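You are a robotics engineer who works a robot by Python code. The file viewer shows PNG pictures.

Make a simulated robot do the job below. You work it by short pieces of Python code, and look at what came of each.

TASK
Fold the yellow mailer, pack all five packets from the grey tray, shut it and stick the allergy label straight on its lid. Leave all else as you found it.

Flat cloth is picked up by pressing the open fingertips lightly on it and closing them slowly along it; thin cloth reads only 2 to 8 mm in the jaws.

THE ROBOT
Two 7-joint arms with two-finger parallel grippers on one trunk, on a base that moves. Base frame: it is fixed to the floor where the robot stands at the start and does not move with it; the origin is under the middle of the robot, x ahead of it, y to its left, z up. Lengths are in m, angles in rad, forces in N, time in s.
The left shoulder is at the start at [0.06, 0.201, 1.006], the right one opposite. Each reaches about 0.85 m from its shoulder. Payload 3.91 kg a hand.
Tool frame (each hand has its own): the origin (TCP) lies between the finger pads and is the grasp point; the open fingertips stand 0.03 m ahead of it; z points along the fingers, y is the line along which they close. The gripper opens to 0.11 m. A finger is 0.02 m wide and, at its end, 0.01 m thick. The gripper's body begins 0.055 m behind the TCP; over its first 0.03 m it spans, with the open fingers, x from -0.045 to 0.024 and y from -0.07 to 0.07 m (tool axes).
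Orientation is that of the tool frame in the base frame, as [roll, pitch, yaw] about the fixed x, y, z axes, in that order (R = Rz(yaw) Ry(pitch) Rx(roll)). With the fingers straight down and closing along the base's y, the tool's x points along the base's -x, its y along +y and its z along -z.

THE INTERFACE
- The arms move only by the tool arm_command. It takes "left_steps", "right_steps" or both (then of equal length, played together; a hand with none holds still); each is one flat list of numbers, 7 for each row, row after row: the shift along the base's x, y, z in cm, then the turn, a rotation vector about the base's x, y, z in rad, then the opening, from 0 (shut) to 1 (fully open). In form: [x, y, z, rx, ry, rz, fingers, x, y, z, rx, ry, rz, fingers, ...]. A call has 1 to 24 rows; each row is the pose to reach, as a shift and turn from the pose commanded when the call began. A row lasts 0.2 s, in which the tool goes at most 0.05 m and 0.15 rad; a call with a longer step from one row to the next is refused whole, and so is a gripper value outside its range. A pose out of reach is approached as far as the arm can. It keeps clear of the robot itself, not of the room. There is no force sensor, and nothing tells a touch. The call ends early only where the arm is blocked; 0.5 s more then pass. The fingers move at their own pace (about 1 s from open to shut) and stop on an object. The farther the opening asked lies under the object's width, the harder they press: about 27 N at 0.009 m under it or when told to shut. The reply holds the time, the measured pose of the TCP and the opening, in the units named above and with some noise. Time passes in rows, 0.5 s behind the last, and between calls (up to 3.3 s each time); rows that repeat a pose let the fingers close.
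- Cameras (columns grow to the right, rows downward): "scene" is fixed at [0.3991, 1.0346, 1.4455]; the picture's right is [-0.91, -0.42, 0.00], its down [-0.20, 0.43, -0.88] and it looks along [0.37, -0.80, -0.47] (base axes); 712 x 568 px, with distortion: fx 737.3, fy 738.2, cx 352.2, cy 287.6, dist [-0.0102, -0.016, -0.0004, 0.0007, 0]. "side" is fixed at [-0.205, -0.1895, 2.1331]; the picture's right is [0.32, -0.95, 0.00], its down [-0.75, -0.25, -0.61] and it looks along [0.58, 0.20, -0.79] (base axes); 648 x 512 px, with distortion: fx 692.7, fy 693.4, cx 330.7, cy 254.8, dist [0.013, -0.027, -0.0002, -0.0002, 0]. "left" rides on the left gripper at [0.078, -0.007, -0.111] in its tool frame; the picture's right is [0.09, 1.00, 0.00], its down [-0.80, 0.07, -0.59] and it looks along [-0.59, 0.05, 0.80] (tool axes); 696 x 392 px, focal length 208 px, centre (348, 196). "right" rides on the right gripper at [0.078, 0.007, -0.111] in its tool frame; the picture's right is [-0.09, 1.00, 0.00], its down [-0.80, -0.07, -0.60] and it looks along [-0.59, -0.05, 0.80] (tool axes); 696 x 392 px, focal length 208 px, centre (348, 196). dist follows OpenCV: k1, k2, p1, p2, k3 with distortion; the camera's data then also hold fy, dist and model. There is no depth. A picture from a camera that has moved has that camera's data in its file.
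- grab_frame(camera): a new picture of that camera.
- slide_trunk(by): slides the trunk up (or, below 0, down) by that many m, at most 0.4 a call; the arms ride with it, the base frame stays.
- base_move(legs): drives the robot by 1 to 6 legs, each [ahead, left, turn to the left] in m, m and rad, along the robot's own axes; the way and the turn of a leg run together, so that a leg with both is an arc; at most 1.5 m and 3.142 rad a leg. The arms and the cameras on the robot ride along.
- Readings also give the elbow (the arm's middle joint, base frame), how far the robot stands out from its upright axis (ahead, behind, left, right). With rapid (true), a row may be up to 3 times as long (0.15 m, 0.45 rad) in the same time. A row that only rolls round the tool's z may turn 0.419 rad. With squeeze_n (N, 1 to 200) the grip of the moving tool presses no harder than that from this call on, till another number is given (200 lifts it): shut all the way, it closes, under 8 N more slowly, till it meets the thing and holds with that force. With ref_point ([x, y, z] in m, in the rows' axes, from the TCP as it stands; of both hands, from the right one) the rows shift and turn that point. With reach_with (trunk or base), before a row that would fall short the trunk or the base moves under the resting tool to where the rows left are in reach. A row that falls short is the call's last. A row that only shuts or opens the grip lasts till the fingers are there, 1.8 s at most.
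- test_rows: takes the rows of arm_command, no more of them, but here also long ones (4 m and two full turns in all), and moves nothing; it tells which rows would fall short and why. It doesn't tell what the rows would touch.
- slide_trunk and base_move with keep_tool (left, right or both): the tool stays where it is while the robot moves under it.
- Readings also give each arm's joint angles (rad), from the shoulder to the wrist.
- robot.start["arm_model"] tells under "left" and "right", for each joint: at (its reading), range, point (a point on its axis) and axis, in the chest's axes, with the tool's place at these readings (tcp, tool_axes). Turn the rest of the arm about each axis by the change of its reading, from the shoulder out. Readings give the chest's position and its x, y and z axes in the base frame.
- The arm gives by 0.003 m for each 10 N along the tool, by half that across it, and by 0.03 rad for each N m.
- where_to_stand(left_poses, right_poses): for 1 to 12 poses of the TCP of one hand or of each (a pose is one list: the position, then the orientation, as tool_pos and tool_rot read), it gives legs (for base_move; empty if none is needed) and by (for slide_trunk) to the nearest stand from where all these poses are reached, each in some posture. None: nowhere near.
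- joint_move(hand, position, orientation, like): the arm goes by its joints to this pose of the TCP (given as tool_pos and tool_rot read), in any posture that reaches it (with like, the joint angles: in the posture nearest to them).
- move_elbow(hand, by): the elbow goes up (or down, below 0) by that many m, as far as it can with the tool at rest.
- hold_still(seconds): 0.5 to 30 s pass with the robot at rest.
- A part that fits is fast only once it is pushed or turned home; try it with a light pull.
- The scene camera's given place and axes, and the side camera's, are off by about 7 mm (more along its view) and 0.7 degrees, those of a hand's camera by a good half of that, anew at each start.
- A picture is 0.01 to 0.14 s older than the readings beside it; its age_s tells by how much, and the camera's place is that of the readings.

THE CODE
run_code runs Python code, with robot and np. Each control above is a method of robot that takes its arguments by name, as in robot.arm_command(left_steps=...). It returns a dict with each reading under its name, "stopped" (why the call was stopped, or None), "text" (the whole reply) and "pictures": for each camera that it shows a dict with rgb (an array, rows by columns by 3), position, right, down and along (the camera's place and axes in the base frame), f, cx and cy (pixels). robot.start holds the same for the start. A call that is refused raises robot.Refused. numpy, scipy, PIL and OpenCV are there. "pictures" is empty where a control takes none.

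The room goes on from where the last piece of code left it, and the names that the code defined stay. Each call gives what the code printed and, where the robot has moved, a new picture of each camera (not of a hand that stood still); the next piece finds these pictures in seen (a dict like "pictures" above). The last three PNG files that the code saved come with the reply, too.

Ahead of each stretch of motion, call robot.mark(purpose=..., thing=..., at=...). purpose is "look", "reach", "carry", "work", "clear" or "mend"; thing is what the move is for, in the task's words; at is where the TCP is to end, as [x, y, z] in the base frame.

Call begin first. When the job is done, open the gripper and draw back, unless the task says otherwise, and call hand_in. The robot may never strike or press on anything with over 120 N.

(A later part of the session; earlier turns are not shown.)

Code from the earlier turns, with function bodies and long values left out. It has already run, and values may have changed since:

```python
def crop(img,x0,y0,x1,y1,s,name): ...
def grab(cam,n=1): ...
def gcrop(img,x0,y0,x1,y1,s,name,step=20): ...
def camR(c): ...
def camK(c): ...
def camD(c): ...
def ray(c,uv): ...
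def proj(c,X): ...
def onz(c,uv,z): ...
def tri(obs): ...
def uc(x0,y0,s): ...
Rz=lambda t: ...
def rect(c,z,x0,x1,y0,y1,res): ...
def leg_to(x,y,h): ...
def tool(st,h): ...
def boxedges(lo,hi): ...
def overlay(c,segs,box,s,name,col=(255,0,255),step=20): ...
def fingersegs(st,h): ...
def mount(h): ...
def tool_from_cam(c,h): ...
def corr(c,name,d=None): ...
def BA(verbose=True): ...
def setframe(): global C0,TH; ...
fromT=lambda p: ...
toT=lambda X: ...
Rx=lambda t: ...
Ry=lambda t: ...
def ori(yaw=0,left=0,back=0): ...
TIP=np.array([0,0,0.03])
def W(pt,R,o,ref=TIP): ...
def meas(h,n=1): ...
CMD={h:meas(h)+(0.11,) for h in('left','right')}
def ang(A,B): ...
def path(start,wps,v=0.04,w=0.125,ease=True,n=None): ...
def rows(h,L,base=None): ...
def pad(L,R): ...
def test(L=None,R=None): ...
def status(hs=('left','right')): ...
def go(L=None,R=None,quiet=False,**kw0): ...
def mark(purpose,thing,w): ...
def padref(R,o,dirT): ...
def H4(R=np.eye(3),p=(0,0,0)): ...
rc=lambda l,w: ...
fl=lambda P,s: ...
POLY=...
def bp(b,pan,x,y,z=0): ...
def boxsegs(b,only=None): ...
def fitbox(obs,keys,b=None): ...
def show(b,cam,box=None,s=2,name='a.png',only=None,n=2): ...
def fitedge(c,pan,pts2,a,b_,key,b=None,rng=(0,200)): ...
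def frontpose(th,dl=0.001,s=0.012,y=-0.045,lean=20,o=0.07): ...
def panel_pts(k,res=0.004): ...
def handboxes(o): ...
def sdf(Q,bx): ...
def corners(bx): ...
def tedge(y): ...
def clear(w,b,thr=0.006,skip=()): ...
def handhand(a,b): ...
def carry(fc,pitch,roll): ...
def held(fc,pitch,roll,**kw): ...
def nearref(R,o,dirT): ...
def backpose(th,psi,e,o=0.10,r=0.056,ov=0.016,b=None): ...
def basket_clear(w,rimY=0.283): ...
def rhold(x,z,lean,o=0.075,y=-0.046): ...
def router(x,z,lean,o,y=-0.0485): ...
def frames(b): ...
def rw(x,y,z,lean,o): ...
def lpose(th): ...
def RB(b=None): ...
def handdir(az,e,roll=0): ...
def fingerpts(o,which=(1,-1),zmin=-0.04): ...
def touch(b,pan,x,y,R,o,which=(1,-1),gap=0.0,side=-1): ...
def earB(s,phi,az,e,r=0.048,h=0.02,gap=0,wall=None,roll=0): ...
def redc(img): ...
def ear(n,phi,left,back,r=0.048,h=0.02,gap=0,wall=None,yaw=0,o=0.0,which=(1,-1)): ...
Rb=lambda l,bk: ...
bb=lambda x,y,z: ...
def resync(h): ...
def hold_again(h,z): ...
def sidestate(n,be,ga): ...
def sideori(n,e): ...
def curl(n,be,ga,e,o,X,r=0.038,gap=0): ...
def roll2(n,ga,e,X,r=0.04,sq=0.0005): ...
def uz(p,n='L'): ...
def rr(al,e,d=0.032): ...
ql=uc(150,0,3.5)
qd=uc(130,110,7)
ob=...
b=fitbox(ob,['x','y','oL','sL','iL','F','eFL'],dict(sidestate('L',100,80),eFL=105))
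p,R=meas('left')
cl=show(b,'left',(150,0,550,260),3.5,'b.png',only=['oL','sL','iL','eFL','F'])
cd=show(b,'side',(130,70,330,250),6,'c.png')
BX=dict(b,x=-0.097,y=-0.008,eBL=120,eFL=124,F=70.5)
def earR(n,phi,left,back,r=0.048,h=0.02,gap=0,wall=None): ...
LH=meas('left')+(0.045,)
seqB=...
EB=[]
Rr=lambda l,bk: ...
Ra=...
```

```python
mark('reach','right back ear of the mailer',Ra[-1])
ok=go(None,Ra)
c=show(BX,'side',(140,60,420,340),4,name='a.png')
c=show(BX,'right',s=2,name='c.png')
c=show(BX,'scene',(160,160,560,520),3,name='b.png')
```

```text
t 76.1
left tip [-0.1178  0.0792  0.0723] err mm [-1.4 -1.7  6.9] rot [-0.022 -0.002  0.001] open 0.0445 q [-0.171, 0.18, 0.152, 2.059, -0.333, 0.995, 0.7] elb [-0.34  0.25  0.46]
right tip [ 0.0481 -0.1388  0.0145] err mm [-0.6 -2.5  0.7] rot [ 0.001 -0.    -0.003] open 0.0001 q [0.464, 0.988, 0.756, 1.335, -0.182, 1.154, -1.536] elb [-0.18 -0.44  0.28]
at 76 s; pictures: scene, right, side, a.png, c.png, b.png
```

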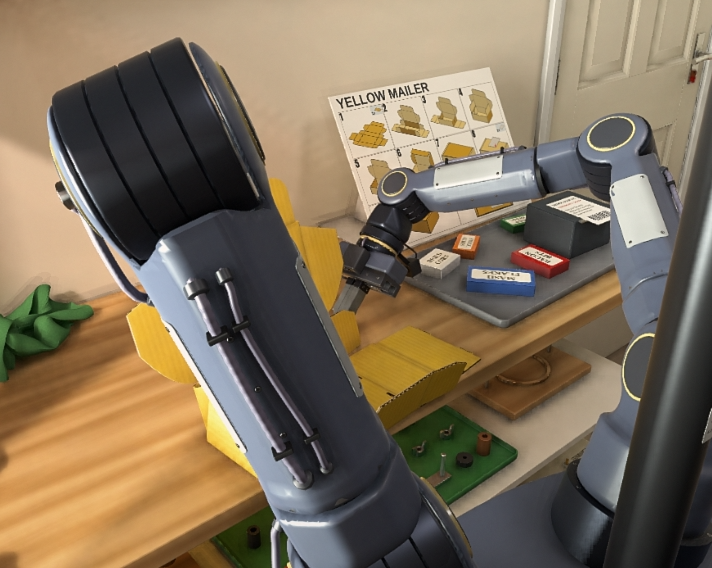

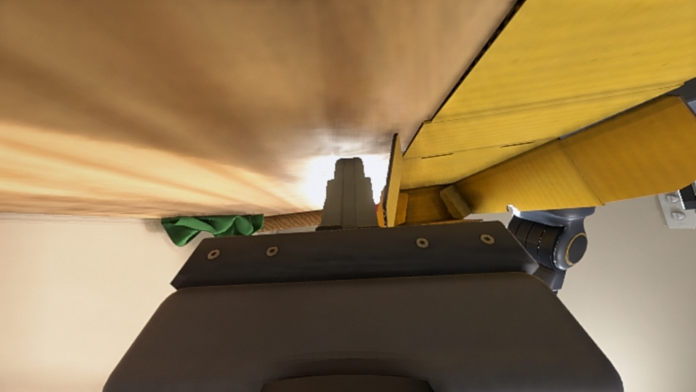

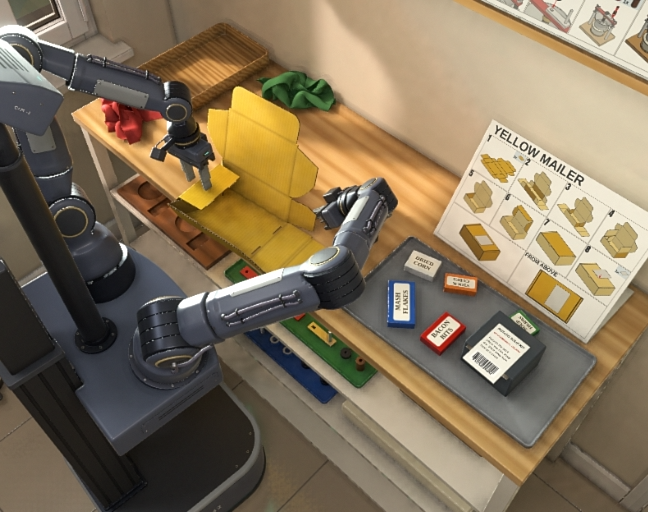

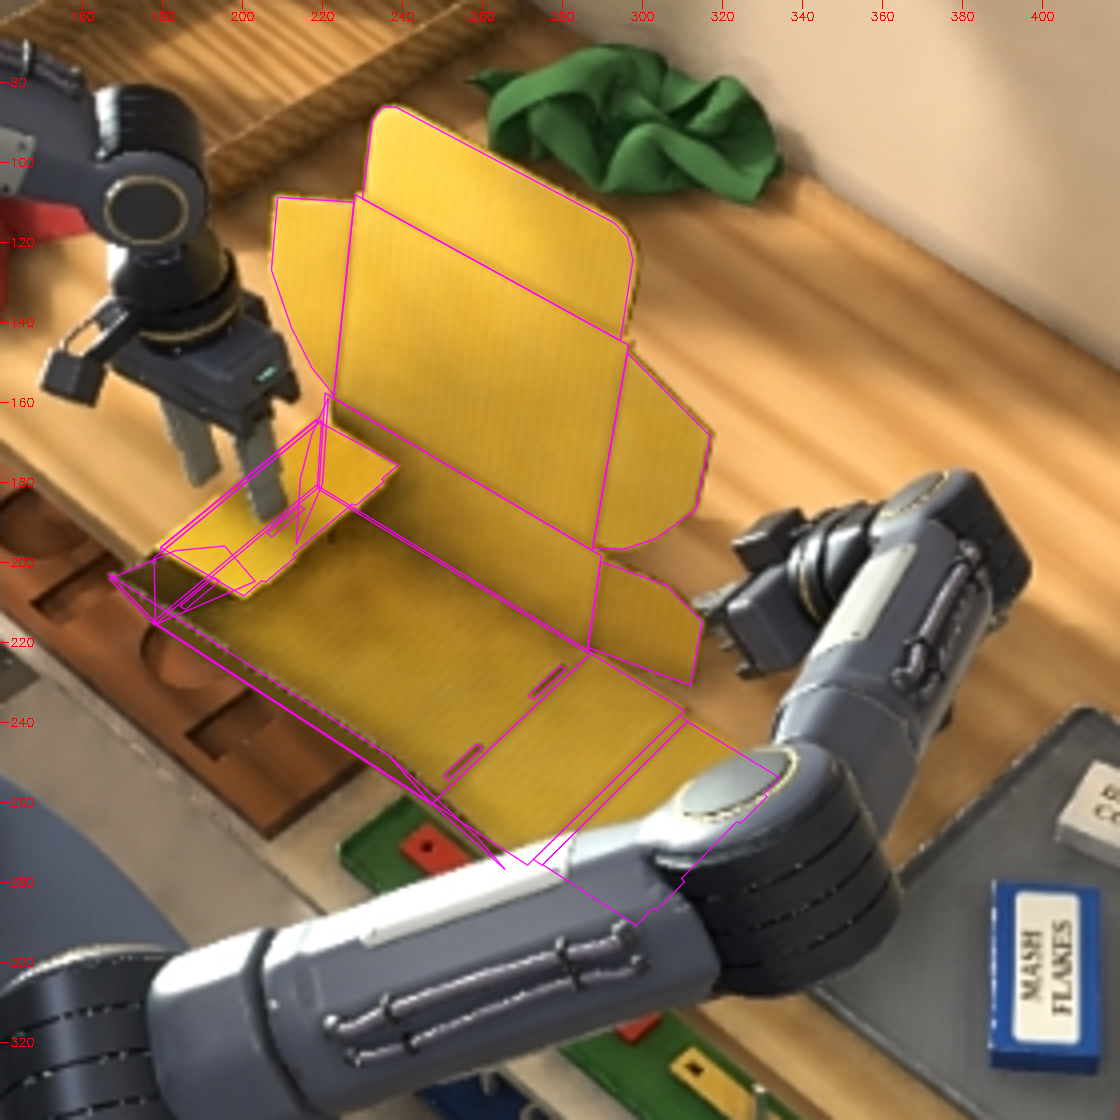

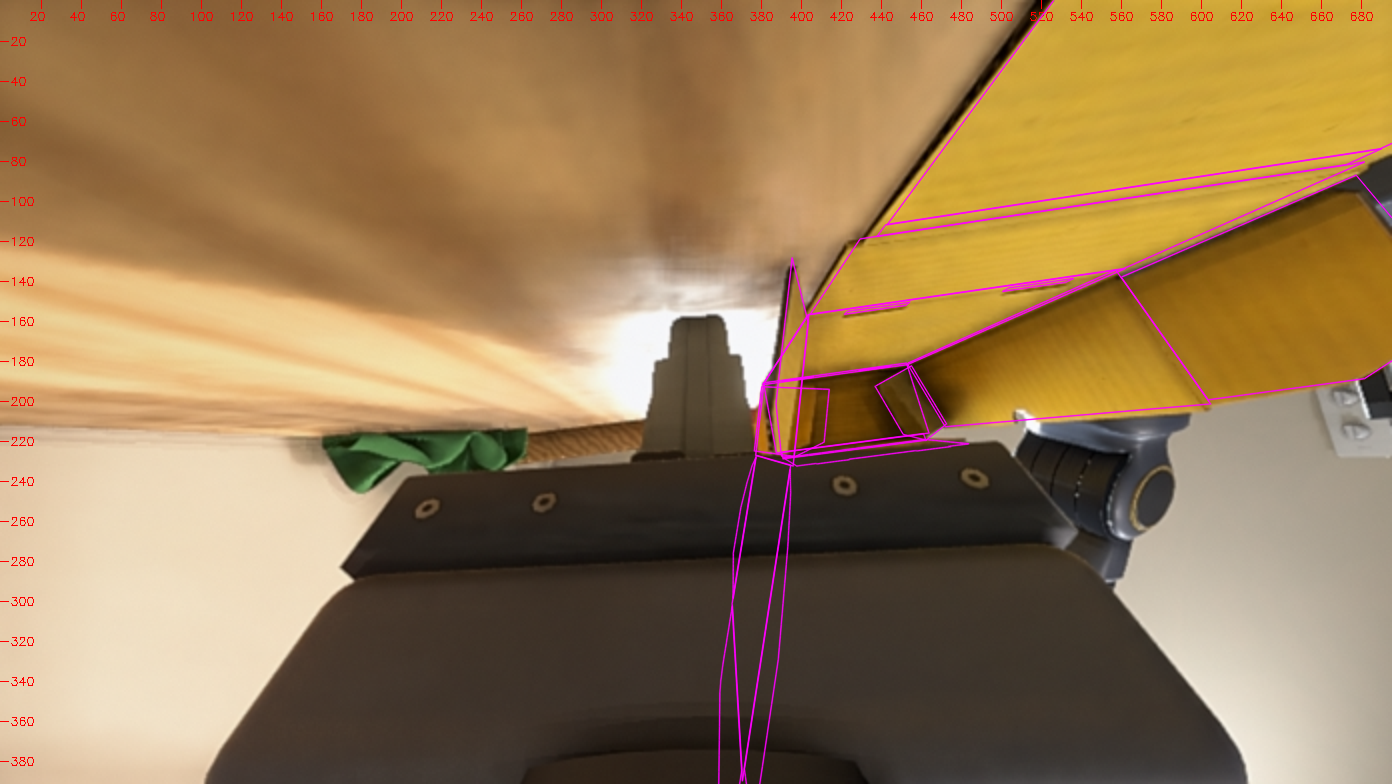

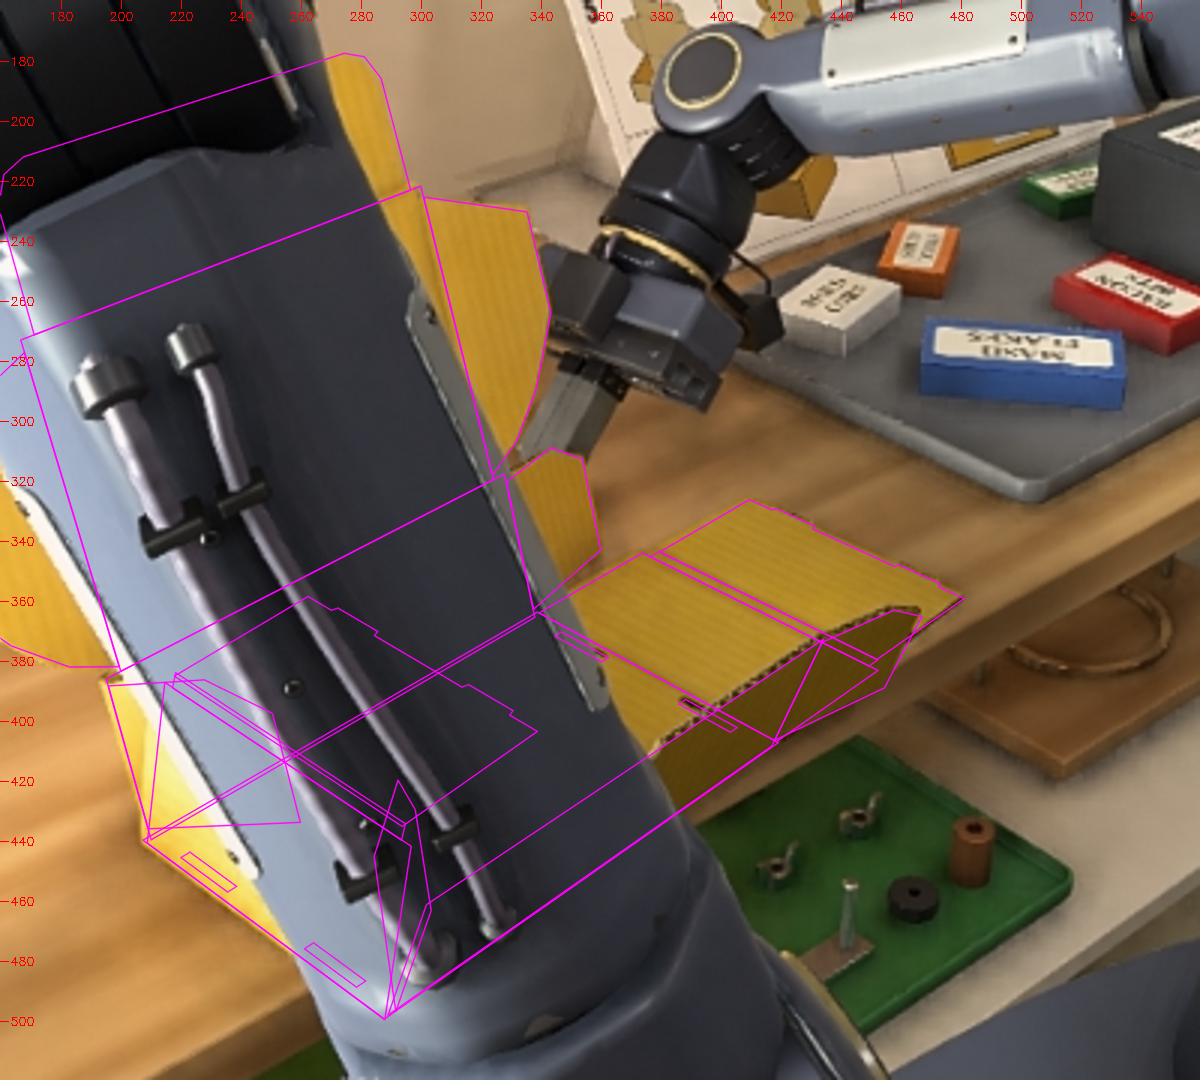

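```python
mark('work','fold the right back ear of the mailer',EB[-1])
ok=go(None,EB[1:])
b=dict(BX,eBR=167)
c=show(b,'side',(140,60,420,340),4,name='a.png')
c=show(b,'right',s=2,name='c.png')
c=show(b,'left',s=2,name='b.png')
```

```text
t 79.0
left tip [-0.1164  0.0792  0.0728] err mm [-0.1 -1.7  7.4] rot [-0.021 -0.006 -0.001] open 0.0448 q [-0.173, 0.183, 0.152, 2.059, -0.335, 0.991, 0.702] elb [-0.35  0.25  0.46]
right tip [-0.0276 -0.0657  0.0228] err mm [ 1.8 -2.2 -0.7] rot [-0.    -0.001  0.004] open 0.0001 q [-0.321, 0.518, 0.188, 2.04, -0.857, 0.394, -0.637] elb [-0.27 -0.31  0.44]
at 79 s; pictures: scene, right, side, a.png, c.png, b.png
```

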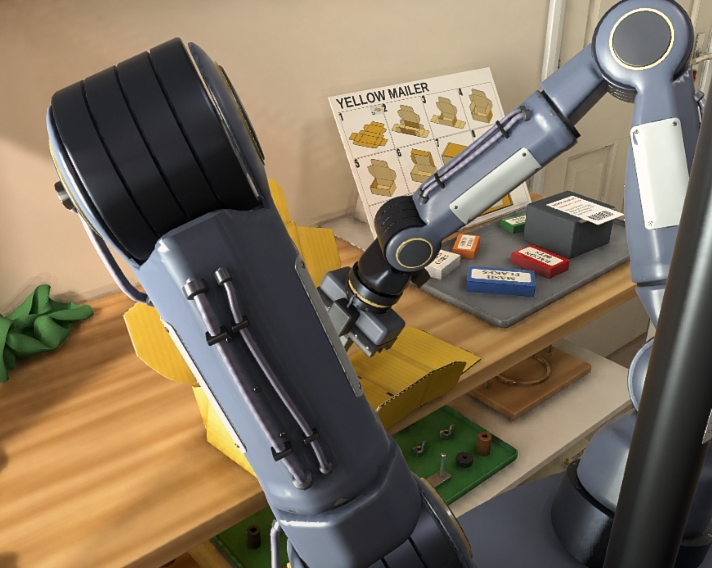

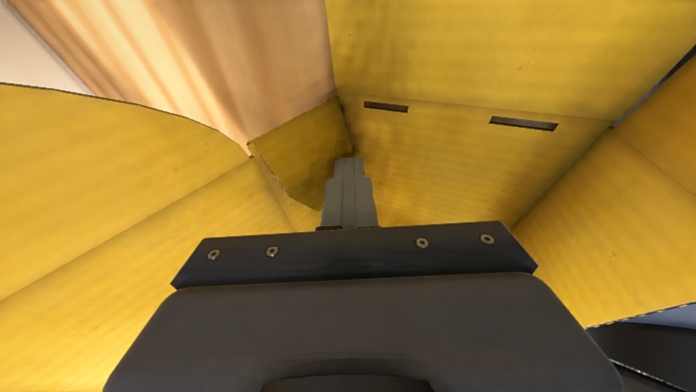

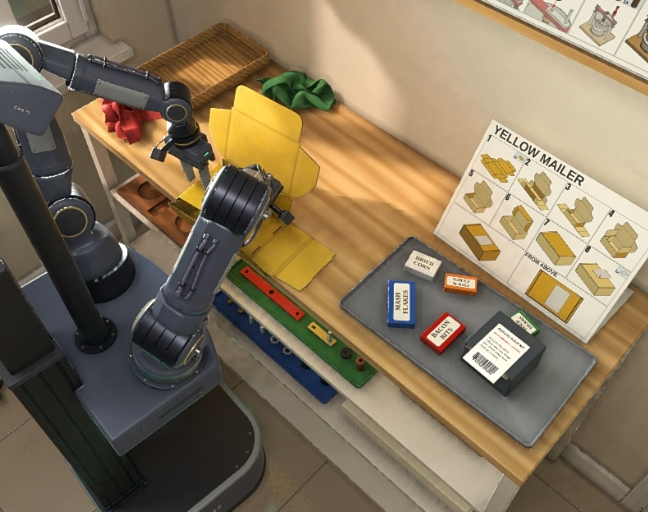

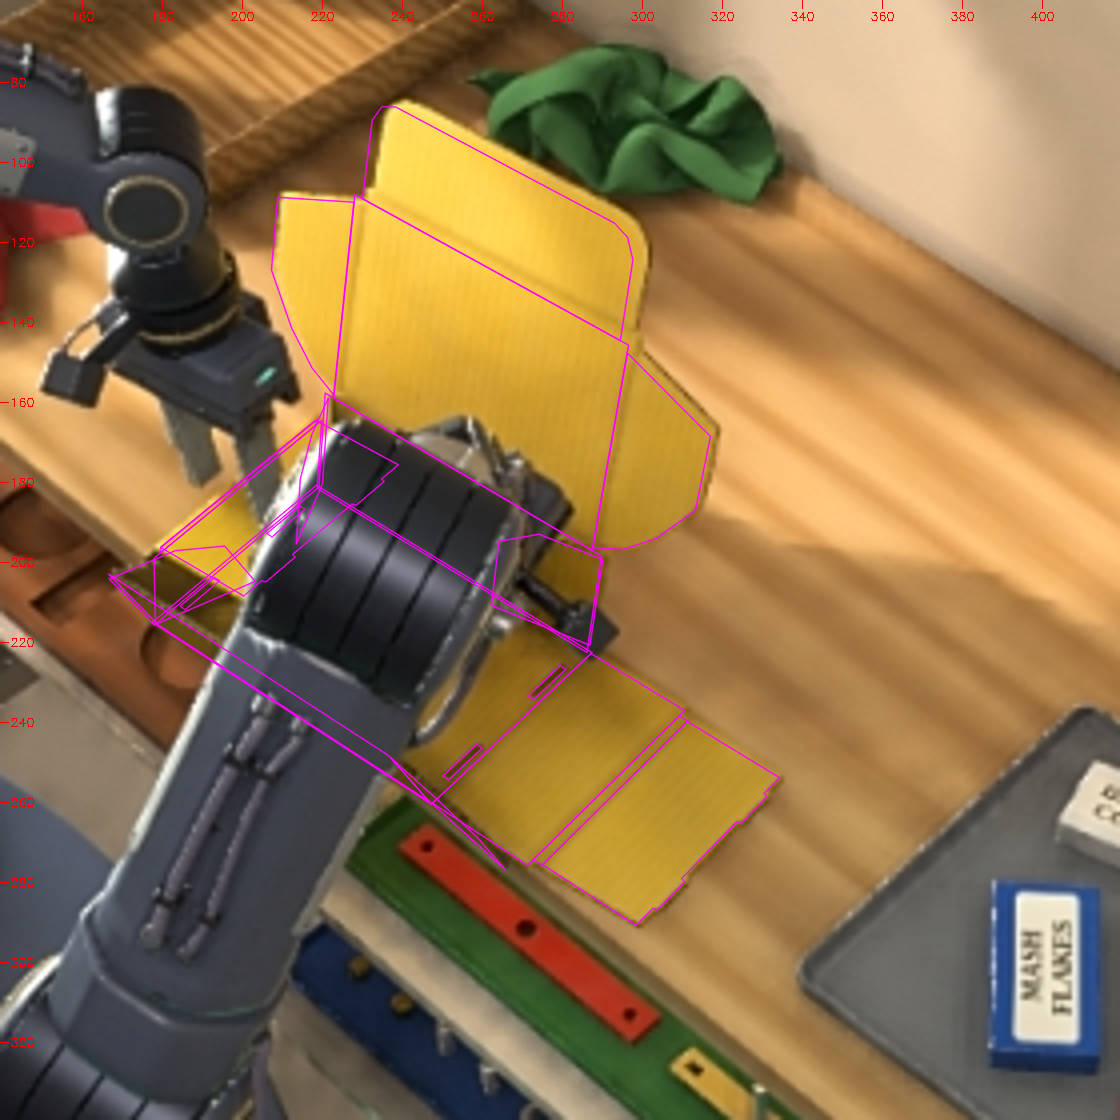

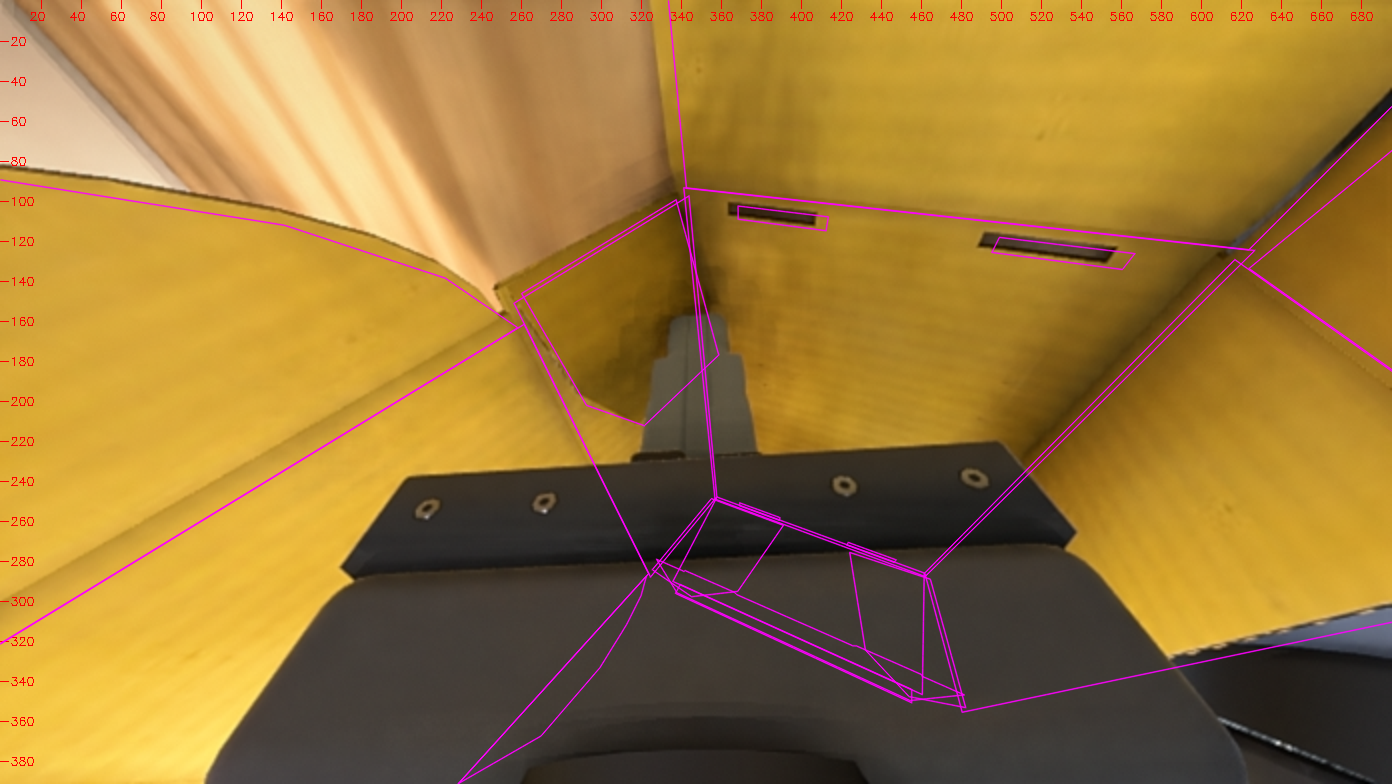

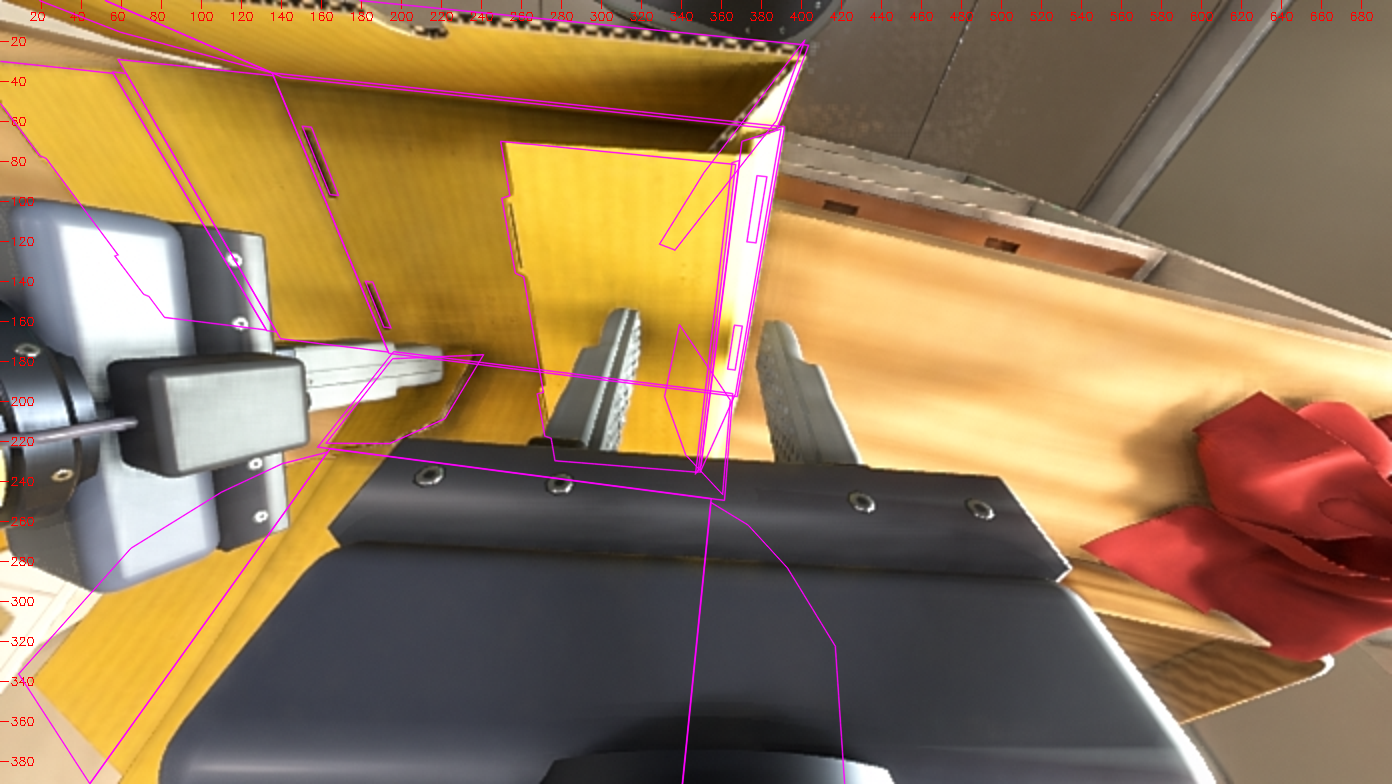

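```python
def tipb(w): return np.round(RB().T@(w[0]+w[1]@TIP-bb(0,0,0)),3)
print(tipb(CMD['right']))
bk=[earR('eBR',ph,l,b_,gap=g)[0] for ph,l,b_,g in[(140,18,20,0.0),(110,22,16,0.001),(78,26,14,0.006)]]
for w in bk: print(tipb(w))
brest=dict(BX,eBR=85)
fe=[(-8,32,24,0.014),(15,32,22,0),(40,30,18,0),(65,27,13,0),(90,22,8,0),(115,17,4,0),(140,12,2,0),(155,10,0,0),(168,10,0,0)]
EF=[]
for ph,l,b_,g in fe:
    w,b=earR('eFR',ph,l,b_,gap=g);b['eBR']=85;EF.append(w);print(ph,tipb(w),clear(w,b))
mid=[W(bb(-0.035,-0.175,0.035),Rr(29,16),0),W(bb(-0.062,-0.205,0.032),Rr(31,20),0),W(bb(-0.098,-0.208,0.026),Rr(32,23),0),W(bb(-0.116,-0.185,0.02),Rr(32,24),0)]
Rb2=path(CMD['right'],bk+mid+[EF[0]],v=0.036)
for w in Rb2: print(tipb(w),clear(w,brest,0.012,skip=('eBR',)))
test(None,Rb2+EF[1:])
```

```text
[ 0.058 -0.065  0.023]
[ 0.038 -0.081  0.029]
[ 0.029 -0.106  0.031]
[ 0.036 -0.138  0.029]
-8 [-0.111 -0.154  0.006] []
15 [-0.079 -0.16   0.018] ['eFR/f-tip 0.6']
40 [-0.06  -0.156  0.024] ['eFR/f-tip 0.3']
65 [-0.043 -0.143  0.03 ] ['eFR/f-tip 0.8']
90 [-0.033 -0.121  0.034] ['eFR/f+tip 0.1']
115 [-0.032 -0.102  0.034] ['eFR/f+tip 0.8']
140 [-0.039 -0.082  0.032] ['eFR/f+tip 1.1']
155 [-0.048 -0.072  0.028] ['eFR/f+tip 0.7']
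168 [-0.058 -0.066  0.025] ['eFR/f+tip 0.4']
[ 0.046 -0.071  0.026] []
[ 0.033 -0.093  0.03 ] []
[ 0.033 -0.126  0.03 ] []
[ 0.027 -0.149  0.03 ] []
[-0.008 -0.162  0.033] []
[-0.039 -0.179  0.035] []
[-0.06  -0.204  0.032] []
[-0.092 -0.209  0.027] []
[-0.116 -0.187  0.021] []
[-0.113 -0.165  0.012] ['eFR/f- 11.6']
[-0.111 -0.154  0.006] ['eFR/f- 11.1']
every row is in reach
at 79 s; pictures: scene, side
```

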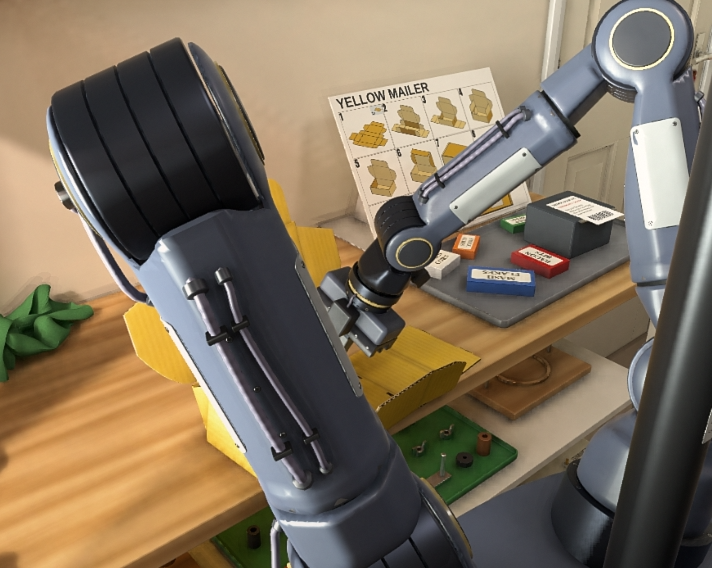

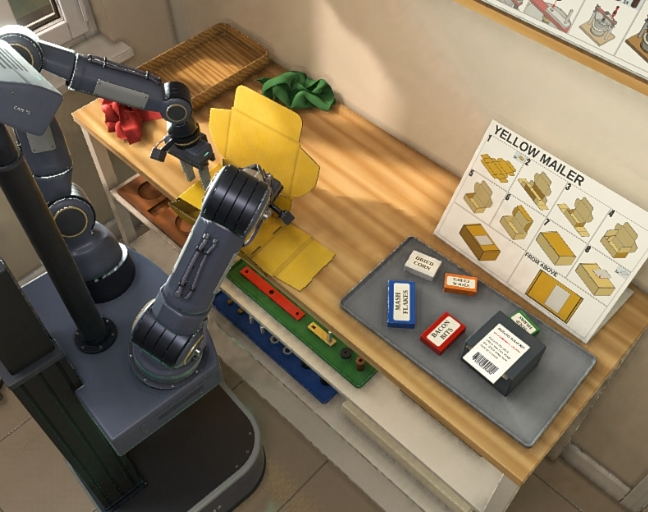

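```python
E0=earR('eFR',-8,32,24,gap=0.012,h=0.028)[0]
Rb2=path(CMD['right'],bk+mid+[E0],v=0.036)
for w in Rb2[3:]: print(tipb(w),clear(w,brest,0.012))
mark('reach','right front ear of the mailer',Rb2[-1])
ok=go(None,Rb2)
if ok:
    EFp=path(CMD['right'],EF[1:],v=0.026)
    print(len(EFp))
    mark('work','fold the right front ear of the mailer',EFp[-1])
    ok=go(None,EFp)
b=dict(BX,eBR=85,eFR=168)
c=show(b,'side',(140,60,420,340),4,name='a.png')
c=show(b,'right',s=2,name='c.png')
c=show(b,'left',s=2,name='b.png')
```

```text
[ 0.027 -0.149  0.03 ] []
[-0.006 -0.162  0.033] []
[-0.038 -0.178  0.035] []
[-0.059 -0.204  0.032] []
[-0.09  -0.209  0.027] []
[-0.116 -0.189  0.021] []
[-0.114 -0.167  0.016] ['eFR/f- 11.0']
[-0.112 -0.154  0.014] ['eFR/f- 9.1']
t 81.6
left tip [-0.1163  0.0789  0.0725] err mm [ 0.1 -1.9  7. ] rot [-0.019 -0.006 -0.001] open 0.0449 q [-0.173, 0.185, 0.152, 2.061, -0.339, 0.991, 0.703] elb [-0.34  0.25  0.46]
right tip [-0.1848 -0.1796  0.0138] err mm [-1.4 -2.2 -0.6] rot [ 0.002 -0.003 -0.   ] open 0.0001 q [1.375, 0.222, 1.274, 2.545, 0.328, 0.335, -2.358] elb [-0.41 -0.44  0.43]
9
t 83.8
left tip [-0.1147  0.0779  0.0721] err mm [ 1.7 -2.9  6.7] rot [-0.023 -0.006 -0.001] open 0.0451 q [-0.173, 0.185, 0.152, 2.061, -0.337, 0.99, 0.705] elb [-0.34  0.25  0.46]
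right tip [-0.1447 -0.0818  0.0237] err mm [-0.3  0.  -1.1] rot [-0.    -0.005 -0.001] open 0.0001 q [-0.152, 0.473, 0.476, 2.077, -0.478, 0.824, -0.799] elb [-0.27 -0.34  0.44]
at 84 s; pictures: scene, right, side, a.png, c.png, b.png
```

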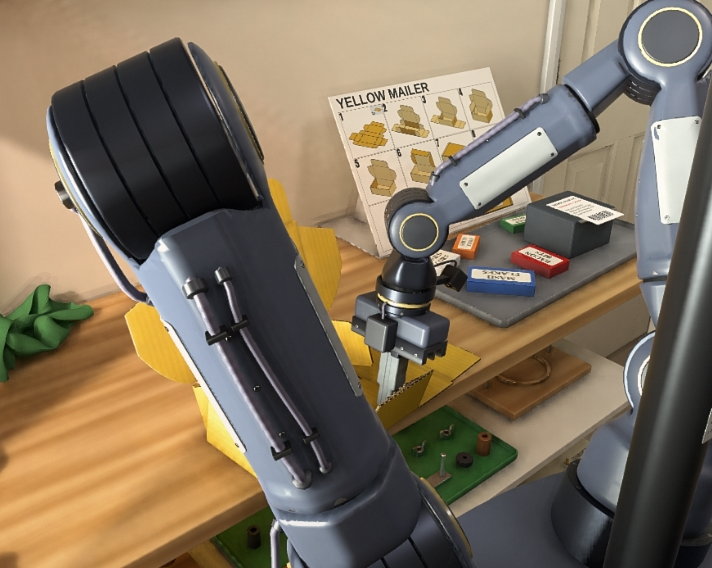

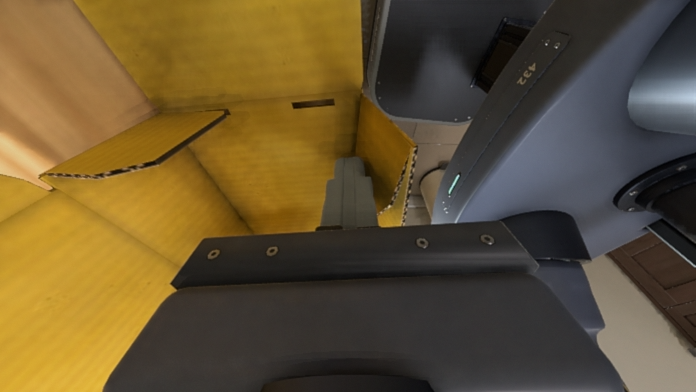

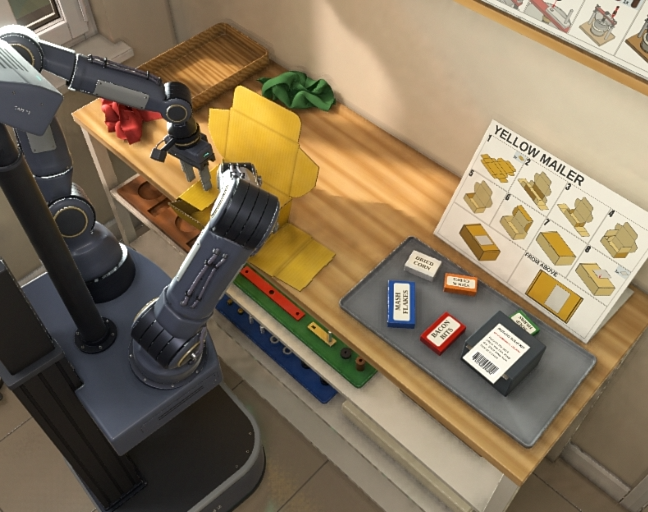

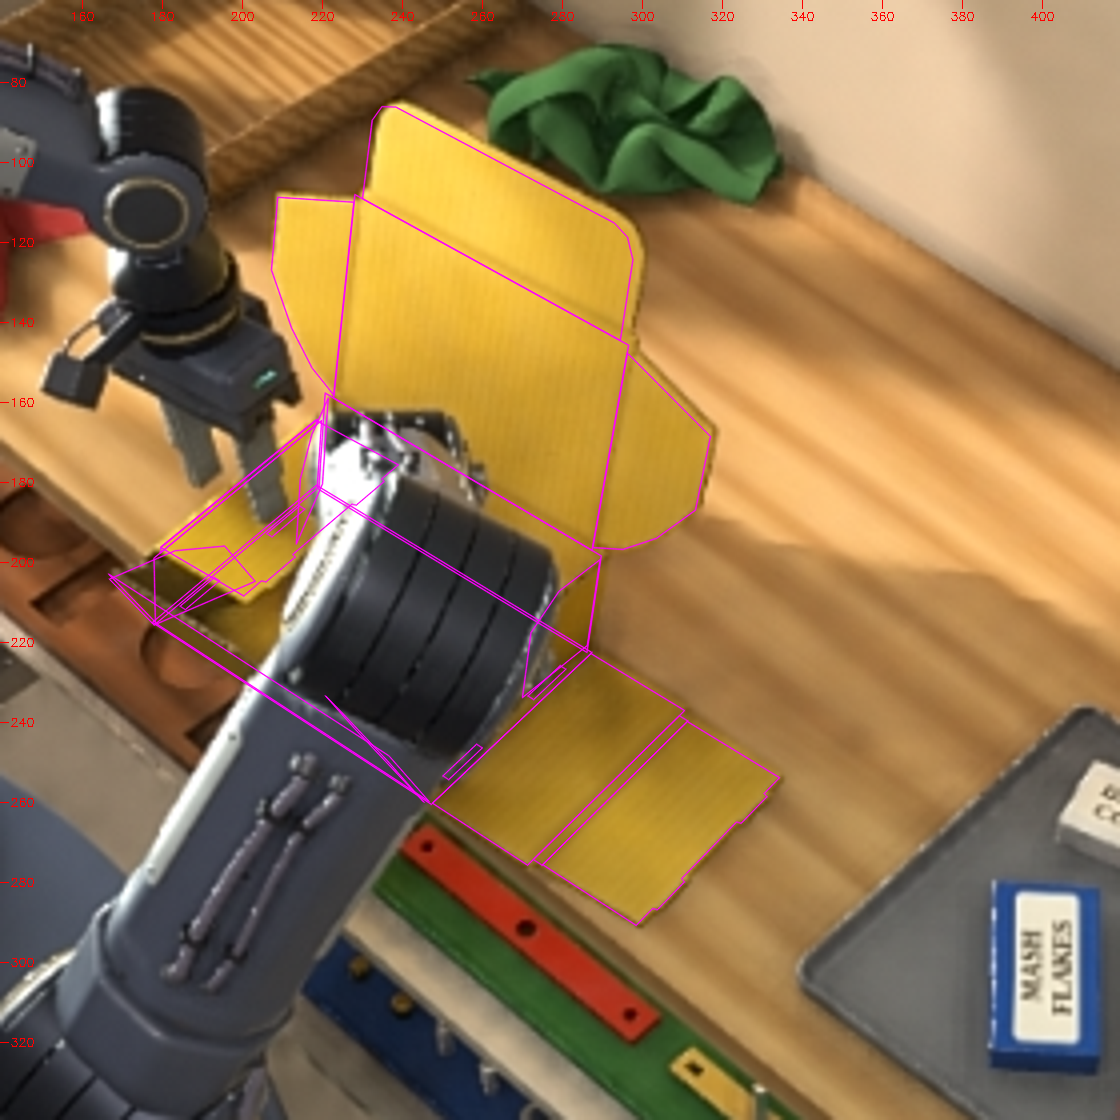

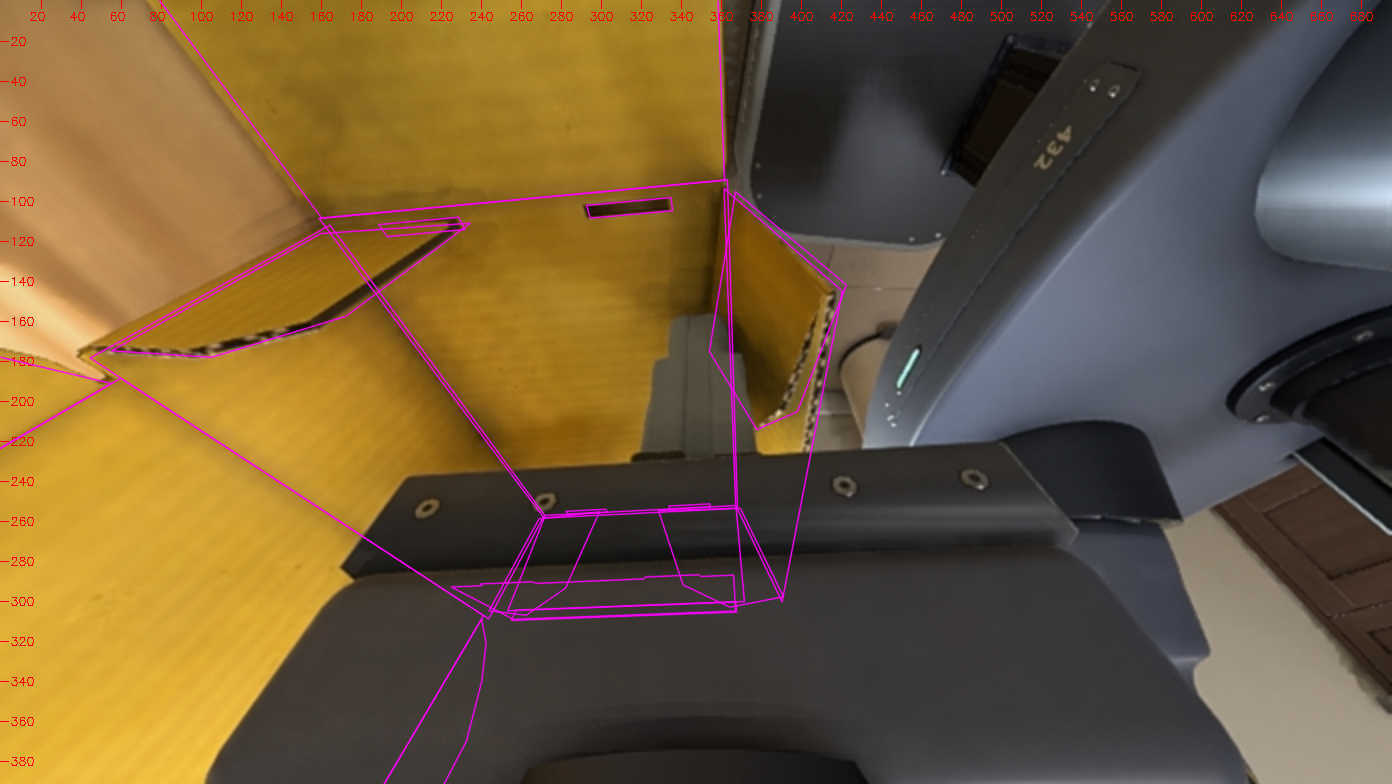

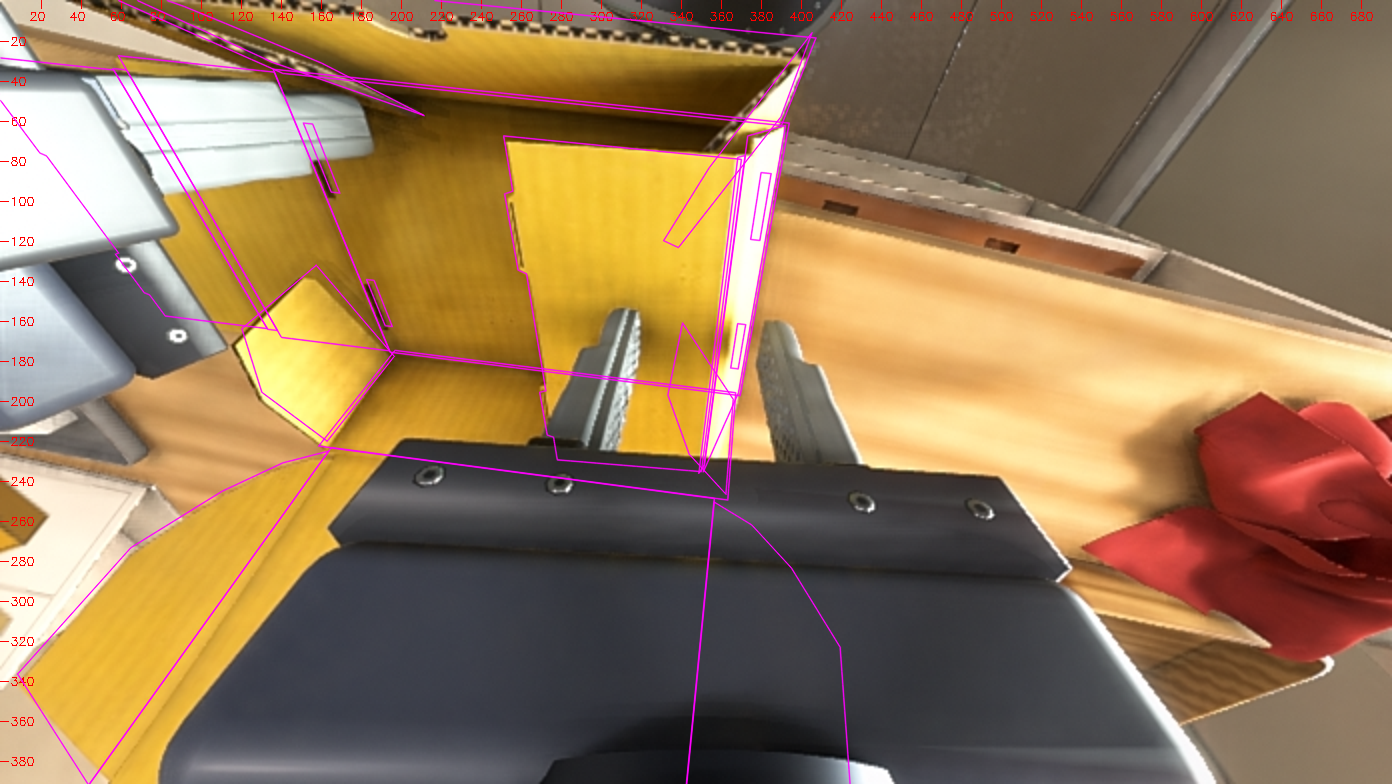

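```python
b=dict(BX,eBR=82,eFR=84,B=73,F=72.5)
for n in('eFR','eBR'):
    s=-1 if n=='eFR' else 1
    for wa in(72.5,80,86,90):
        b2=dict(b,F=wa,B=wa)
        print(n,wa,[np.round(RB().T@(bp(b2,n,e,s*0.068,-0.00125)-bb(0,0,0)),4) for e in(0,0.03,0.042)])
for l,bk_,o,z,wa in[(0,0,0.09,0.092,73),(0,0,0.054,0.068,90),(15,0,0.054,0.068,90),(30,0,0.054,0.068,90),(0,2,0.06,0.068,90)]:
    w=W(bb(-0.002,-0.117,z),Rr(l,bk_),o);print(l,bk_,clear(w,dict(b,F=wa,B=wa),0.012), handhand(CMD['left'],w))
```

```text
eFR 72.5 [array([-0.0924, -0.11  ,  0.0636]), array([-0.064 , -0.1131,  0.0726]), array([-0.0526, -0.1144,  0.0762])]
eFR 80 [array([-0.0838, -0.11  ,  0.0657]), array([-0.0544, -0.1131,  0.0709]), array([-0.0427, -0.1144,  0.073 ])]
eFR 86 [array([-0.0767, -0.11  ,  0.0666]), array([-0.047 , -0.1131,  0.0687]), array([-0.0351, -0.1144,  0.0695])]
eFR 90 [array([-0.072 , -0.11  ,  0.0668]), array([-0.0422, -0.1131,  0.0668]), array([-0.0302, -0.1144,  0.0668])]
eBR 72.5 [array([ 0.0924, -0.11  ,  0.0636]), array([ 0.0641, -0.1142,  0.0725]), array([ 0.0528, -0.1158,  0.0761])]
eBR 80 [array([ 0.0838, -0.11  ,  0.0657]), array([ 0.0546, -0.1142,  0.0709]), array([ 0.0428, -0.1158,  0.0729])]
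eBR 86 [array([ 0.0767, -0.11  ,  0.0666]), array([ 0.0471, -0.1142,  0.0687]), array([ 0.0353, -0.1158,  0.0695])]
eBR 90 [array([ 0.072 , -0.11  ,  0.0668]), array([ 0.0423, -0.1142,  0.0668]), array([ 0.0304, -0.1158,  0.0668])]
0 0 [] (0.107, 'body/motor')
0 0 ['eBR/f-tip 0.0', 'eFR/f+tip 0.0'] (0.106, 'body/motor')
15 0 ['eBR/f-tip 0.3', 'eFR/f+tip 0.7'] (0.131, 'body/motor')
30 0 ['eBR/f-tip 0.5', 'eFR/f+tip 1.2'] (0.156, 'body/motor')
0 2 ['eBR/f-tip 1.2', 'eFR/f+tip -1.3'] (0.106, 'body/motor')
at 84 s; pictures: none, as the robot has not moved
```

```python
bk2=[earR('eFR',ph,l,b_,gap=g,h=h_)[0] for ph,l,b_,g,h_ in[(140,12,2,0.0,0.024),(110,14,3,0.001,0.032),(80,14,3,0.005,0.045)]]
up=[W(bb(-0.03,-0.142,0.082),Rr(10,1),0.03),W(bb(-0.012,-0.132,0.098),Rr(8,0),0.07),W(bb(0.0,-0.117,0.092),Rr(8,0),0.094)]
Ru=path(CMD['right'],bk2+up,v=0.03)
for w in Ru: print(tipb(w),round(w[2],3),clear(w,b,0.008))
test(None,Ru)
```

```text
[-0.046 -0.075  0.031] 0.0 []
[-0.036 -0.097  0.042] 0.0 ['eFR/f+ -2.0']
[-0.041 -0.125  0.05 ] 0.0 ['eFR/f-tip -1.0']
[-0.042 -0.138  0.064] 0.011 []
[-0.027 -0.142  0.086] 0.037 []
[-0.015 -0.134  0.097] 0.064 []
[-0.005 -0.124  0.096] 0.084 []
[-0.    -0.117  0.092] 0.094 []
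every row is in reach
at 84 s; pictures: scene, side
```

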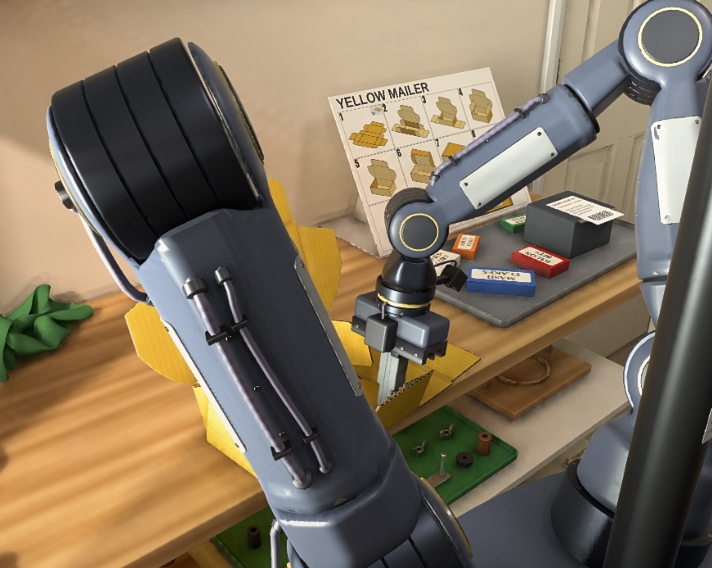

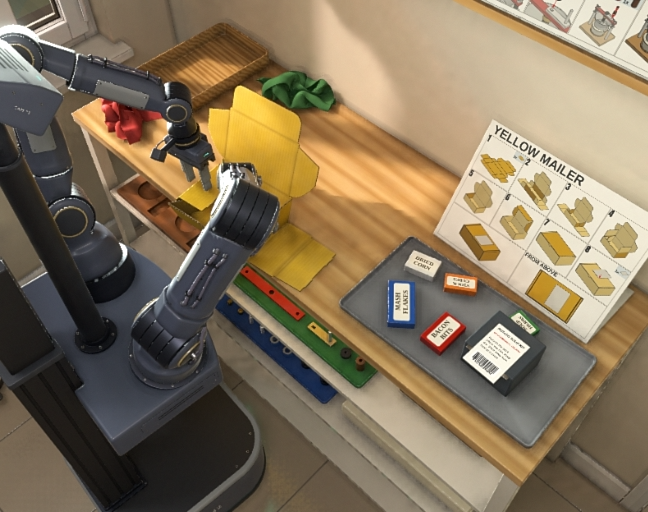

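```python
mark('reach','tops of the right ears of the mailer',Ru[-1])
ok=go(None,Ru)
cs=show(b,'side',(140,60,420,340),4,name='a.png')
cr=show(b,'right',(150,40,550,260),3.5,name='c.png')
cl=show(b,'left',(50,0,450,250),3.5,name='b.png')
```

```text
t 85.9
left tip [-0.1146  0.0778  0.0719] err mm [ 1.8 -3.   6.5] rot [-0.022 -0.005 -0.002] open 0.0451 q [-0.173, 0.185, 0.152, 2.061, -0.339, 0.99, 0.705] elb [-0.34  0.25  0.46]
right tip [-0.0799 -0.1244  0.0918] err mm [-1.  -0.9 -0.2] rot [ 0.001 -0.     0.001] open 0.0944 q [-0.037, 0.429, 0.517, 1.803, -0.419, 1.131, -1.016] elb [-0.29 -0.36  0.44]
at 86 s; pictures: scene, right, side, a.png, c.png, b.png
```

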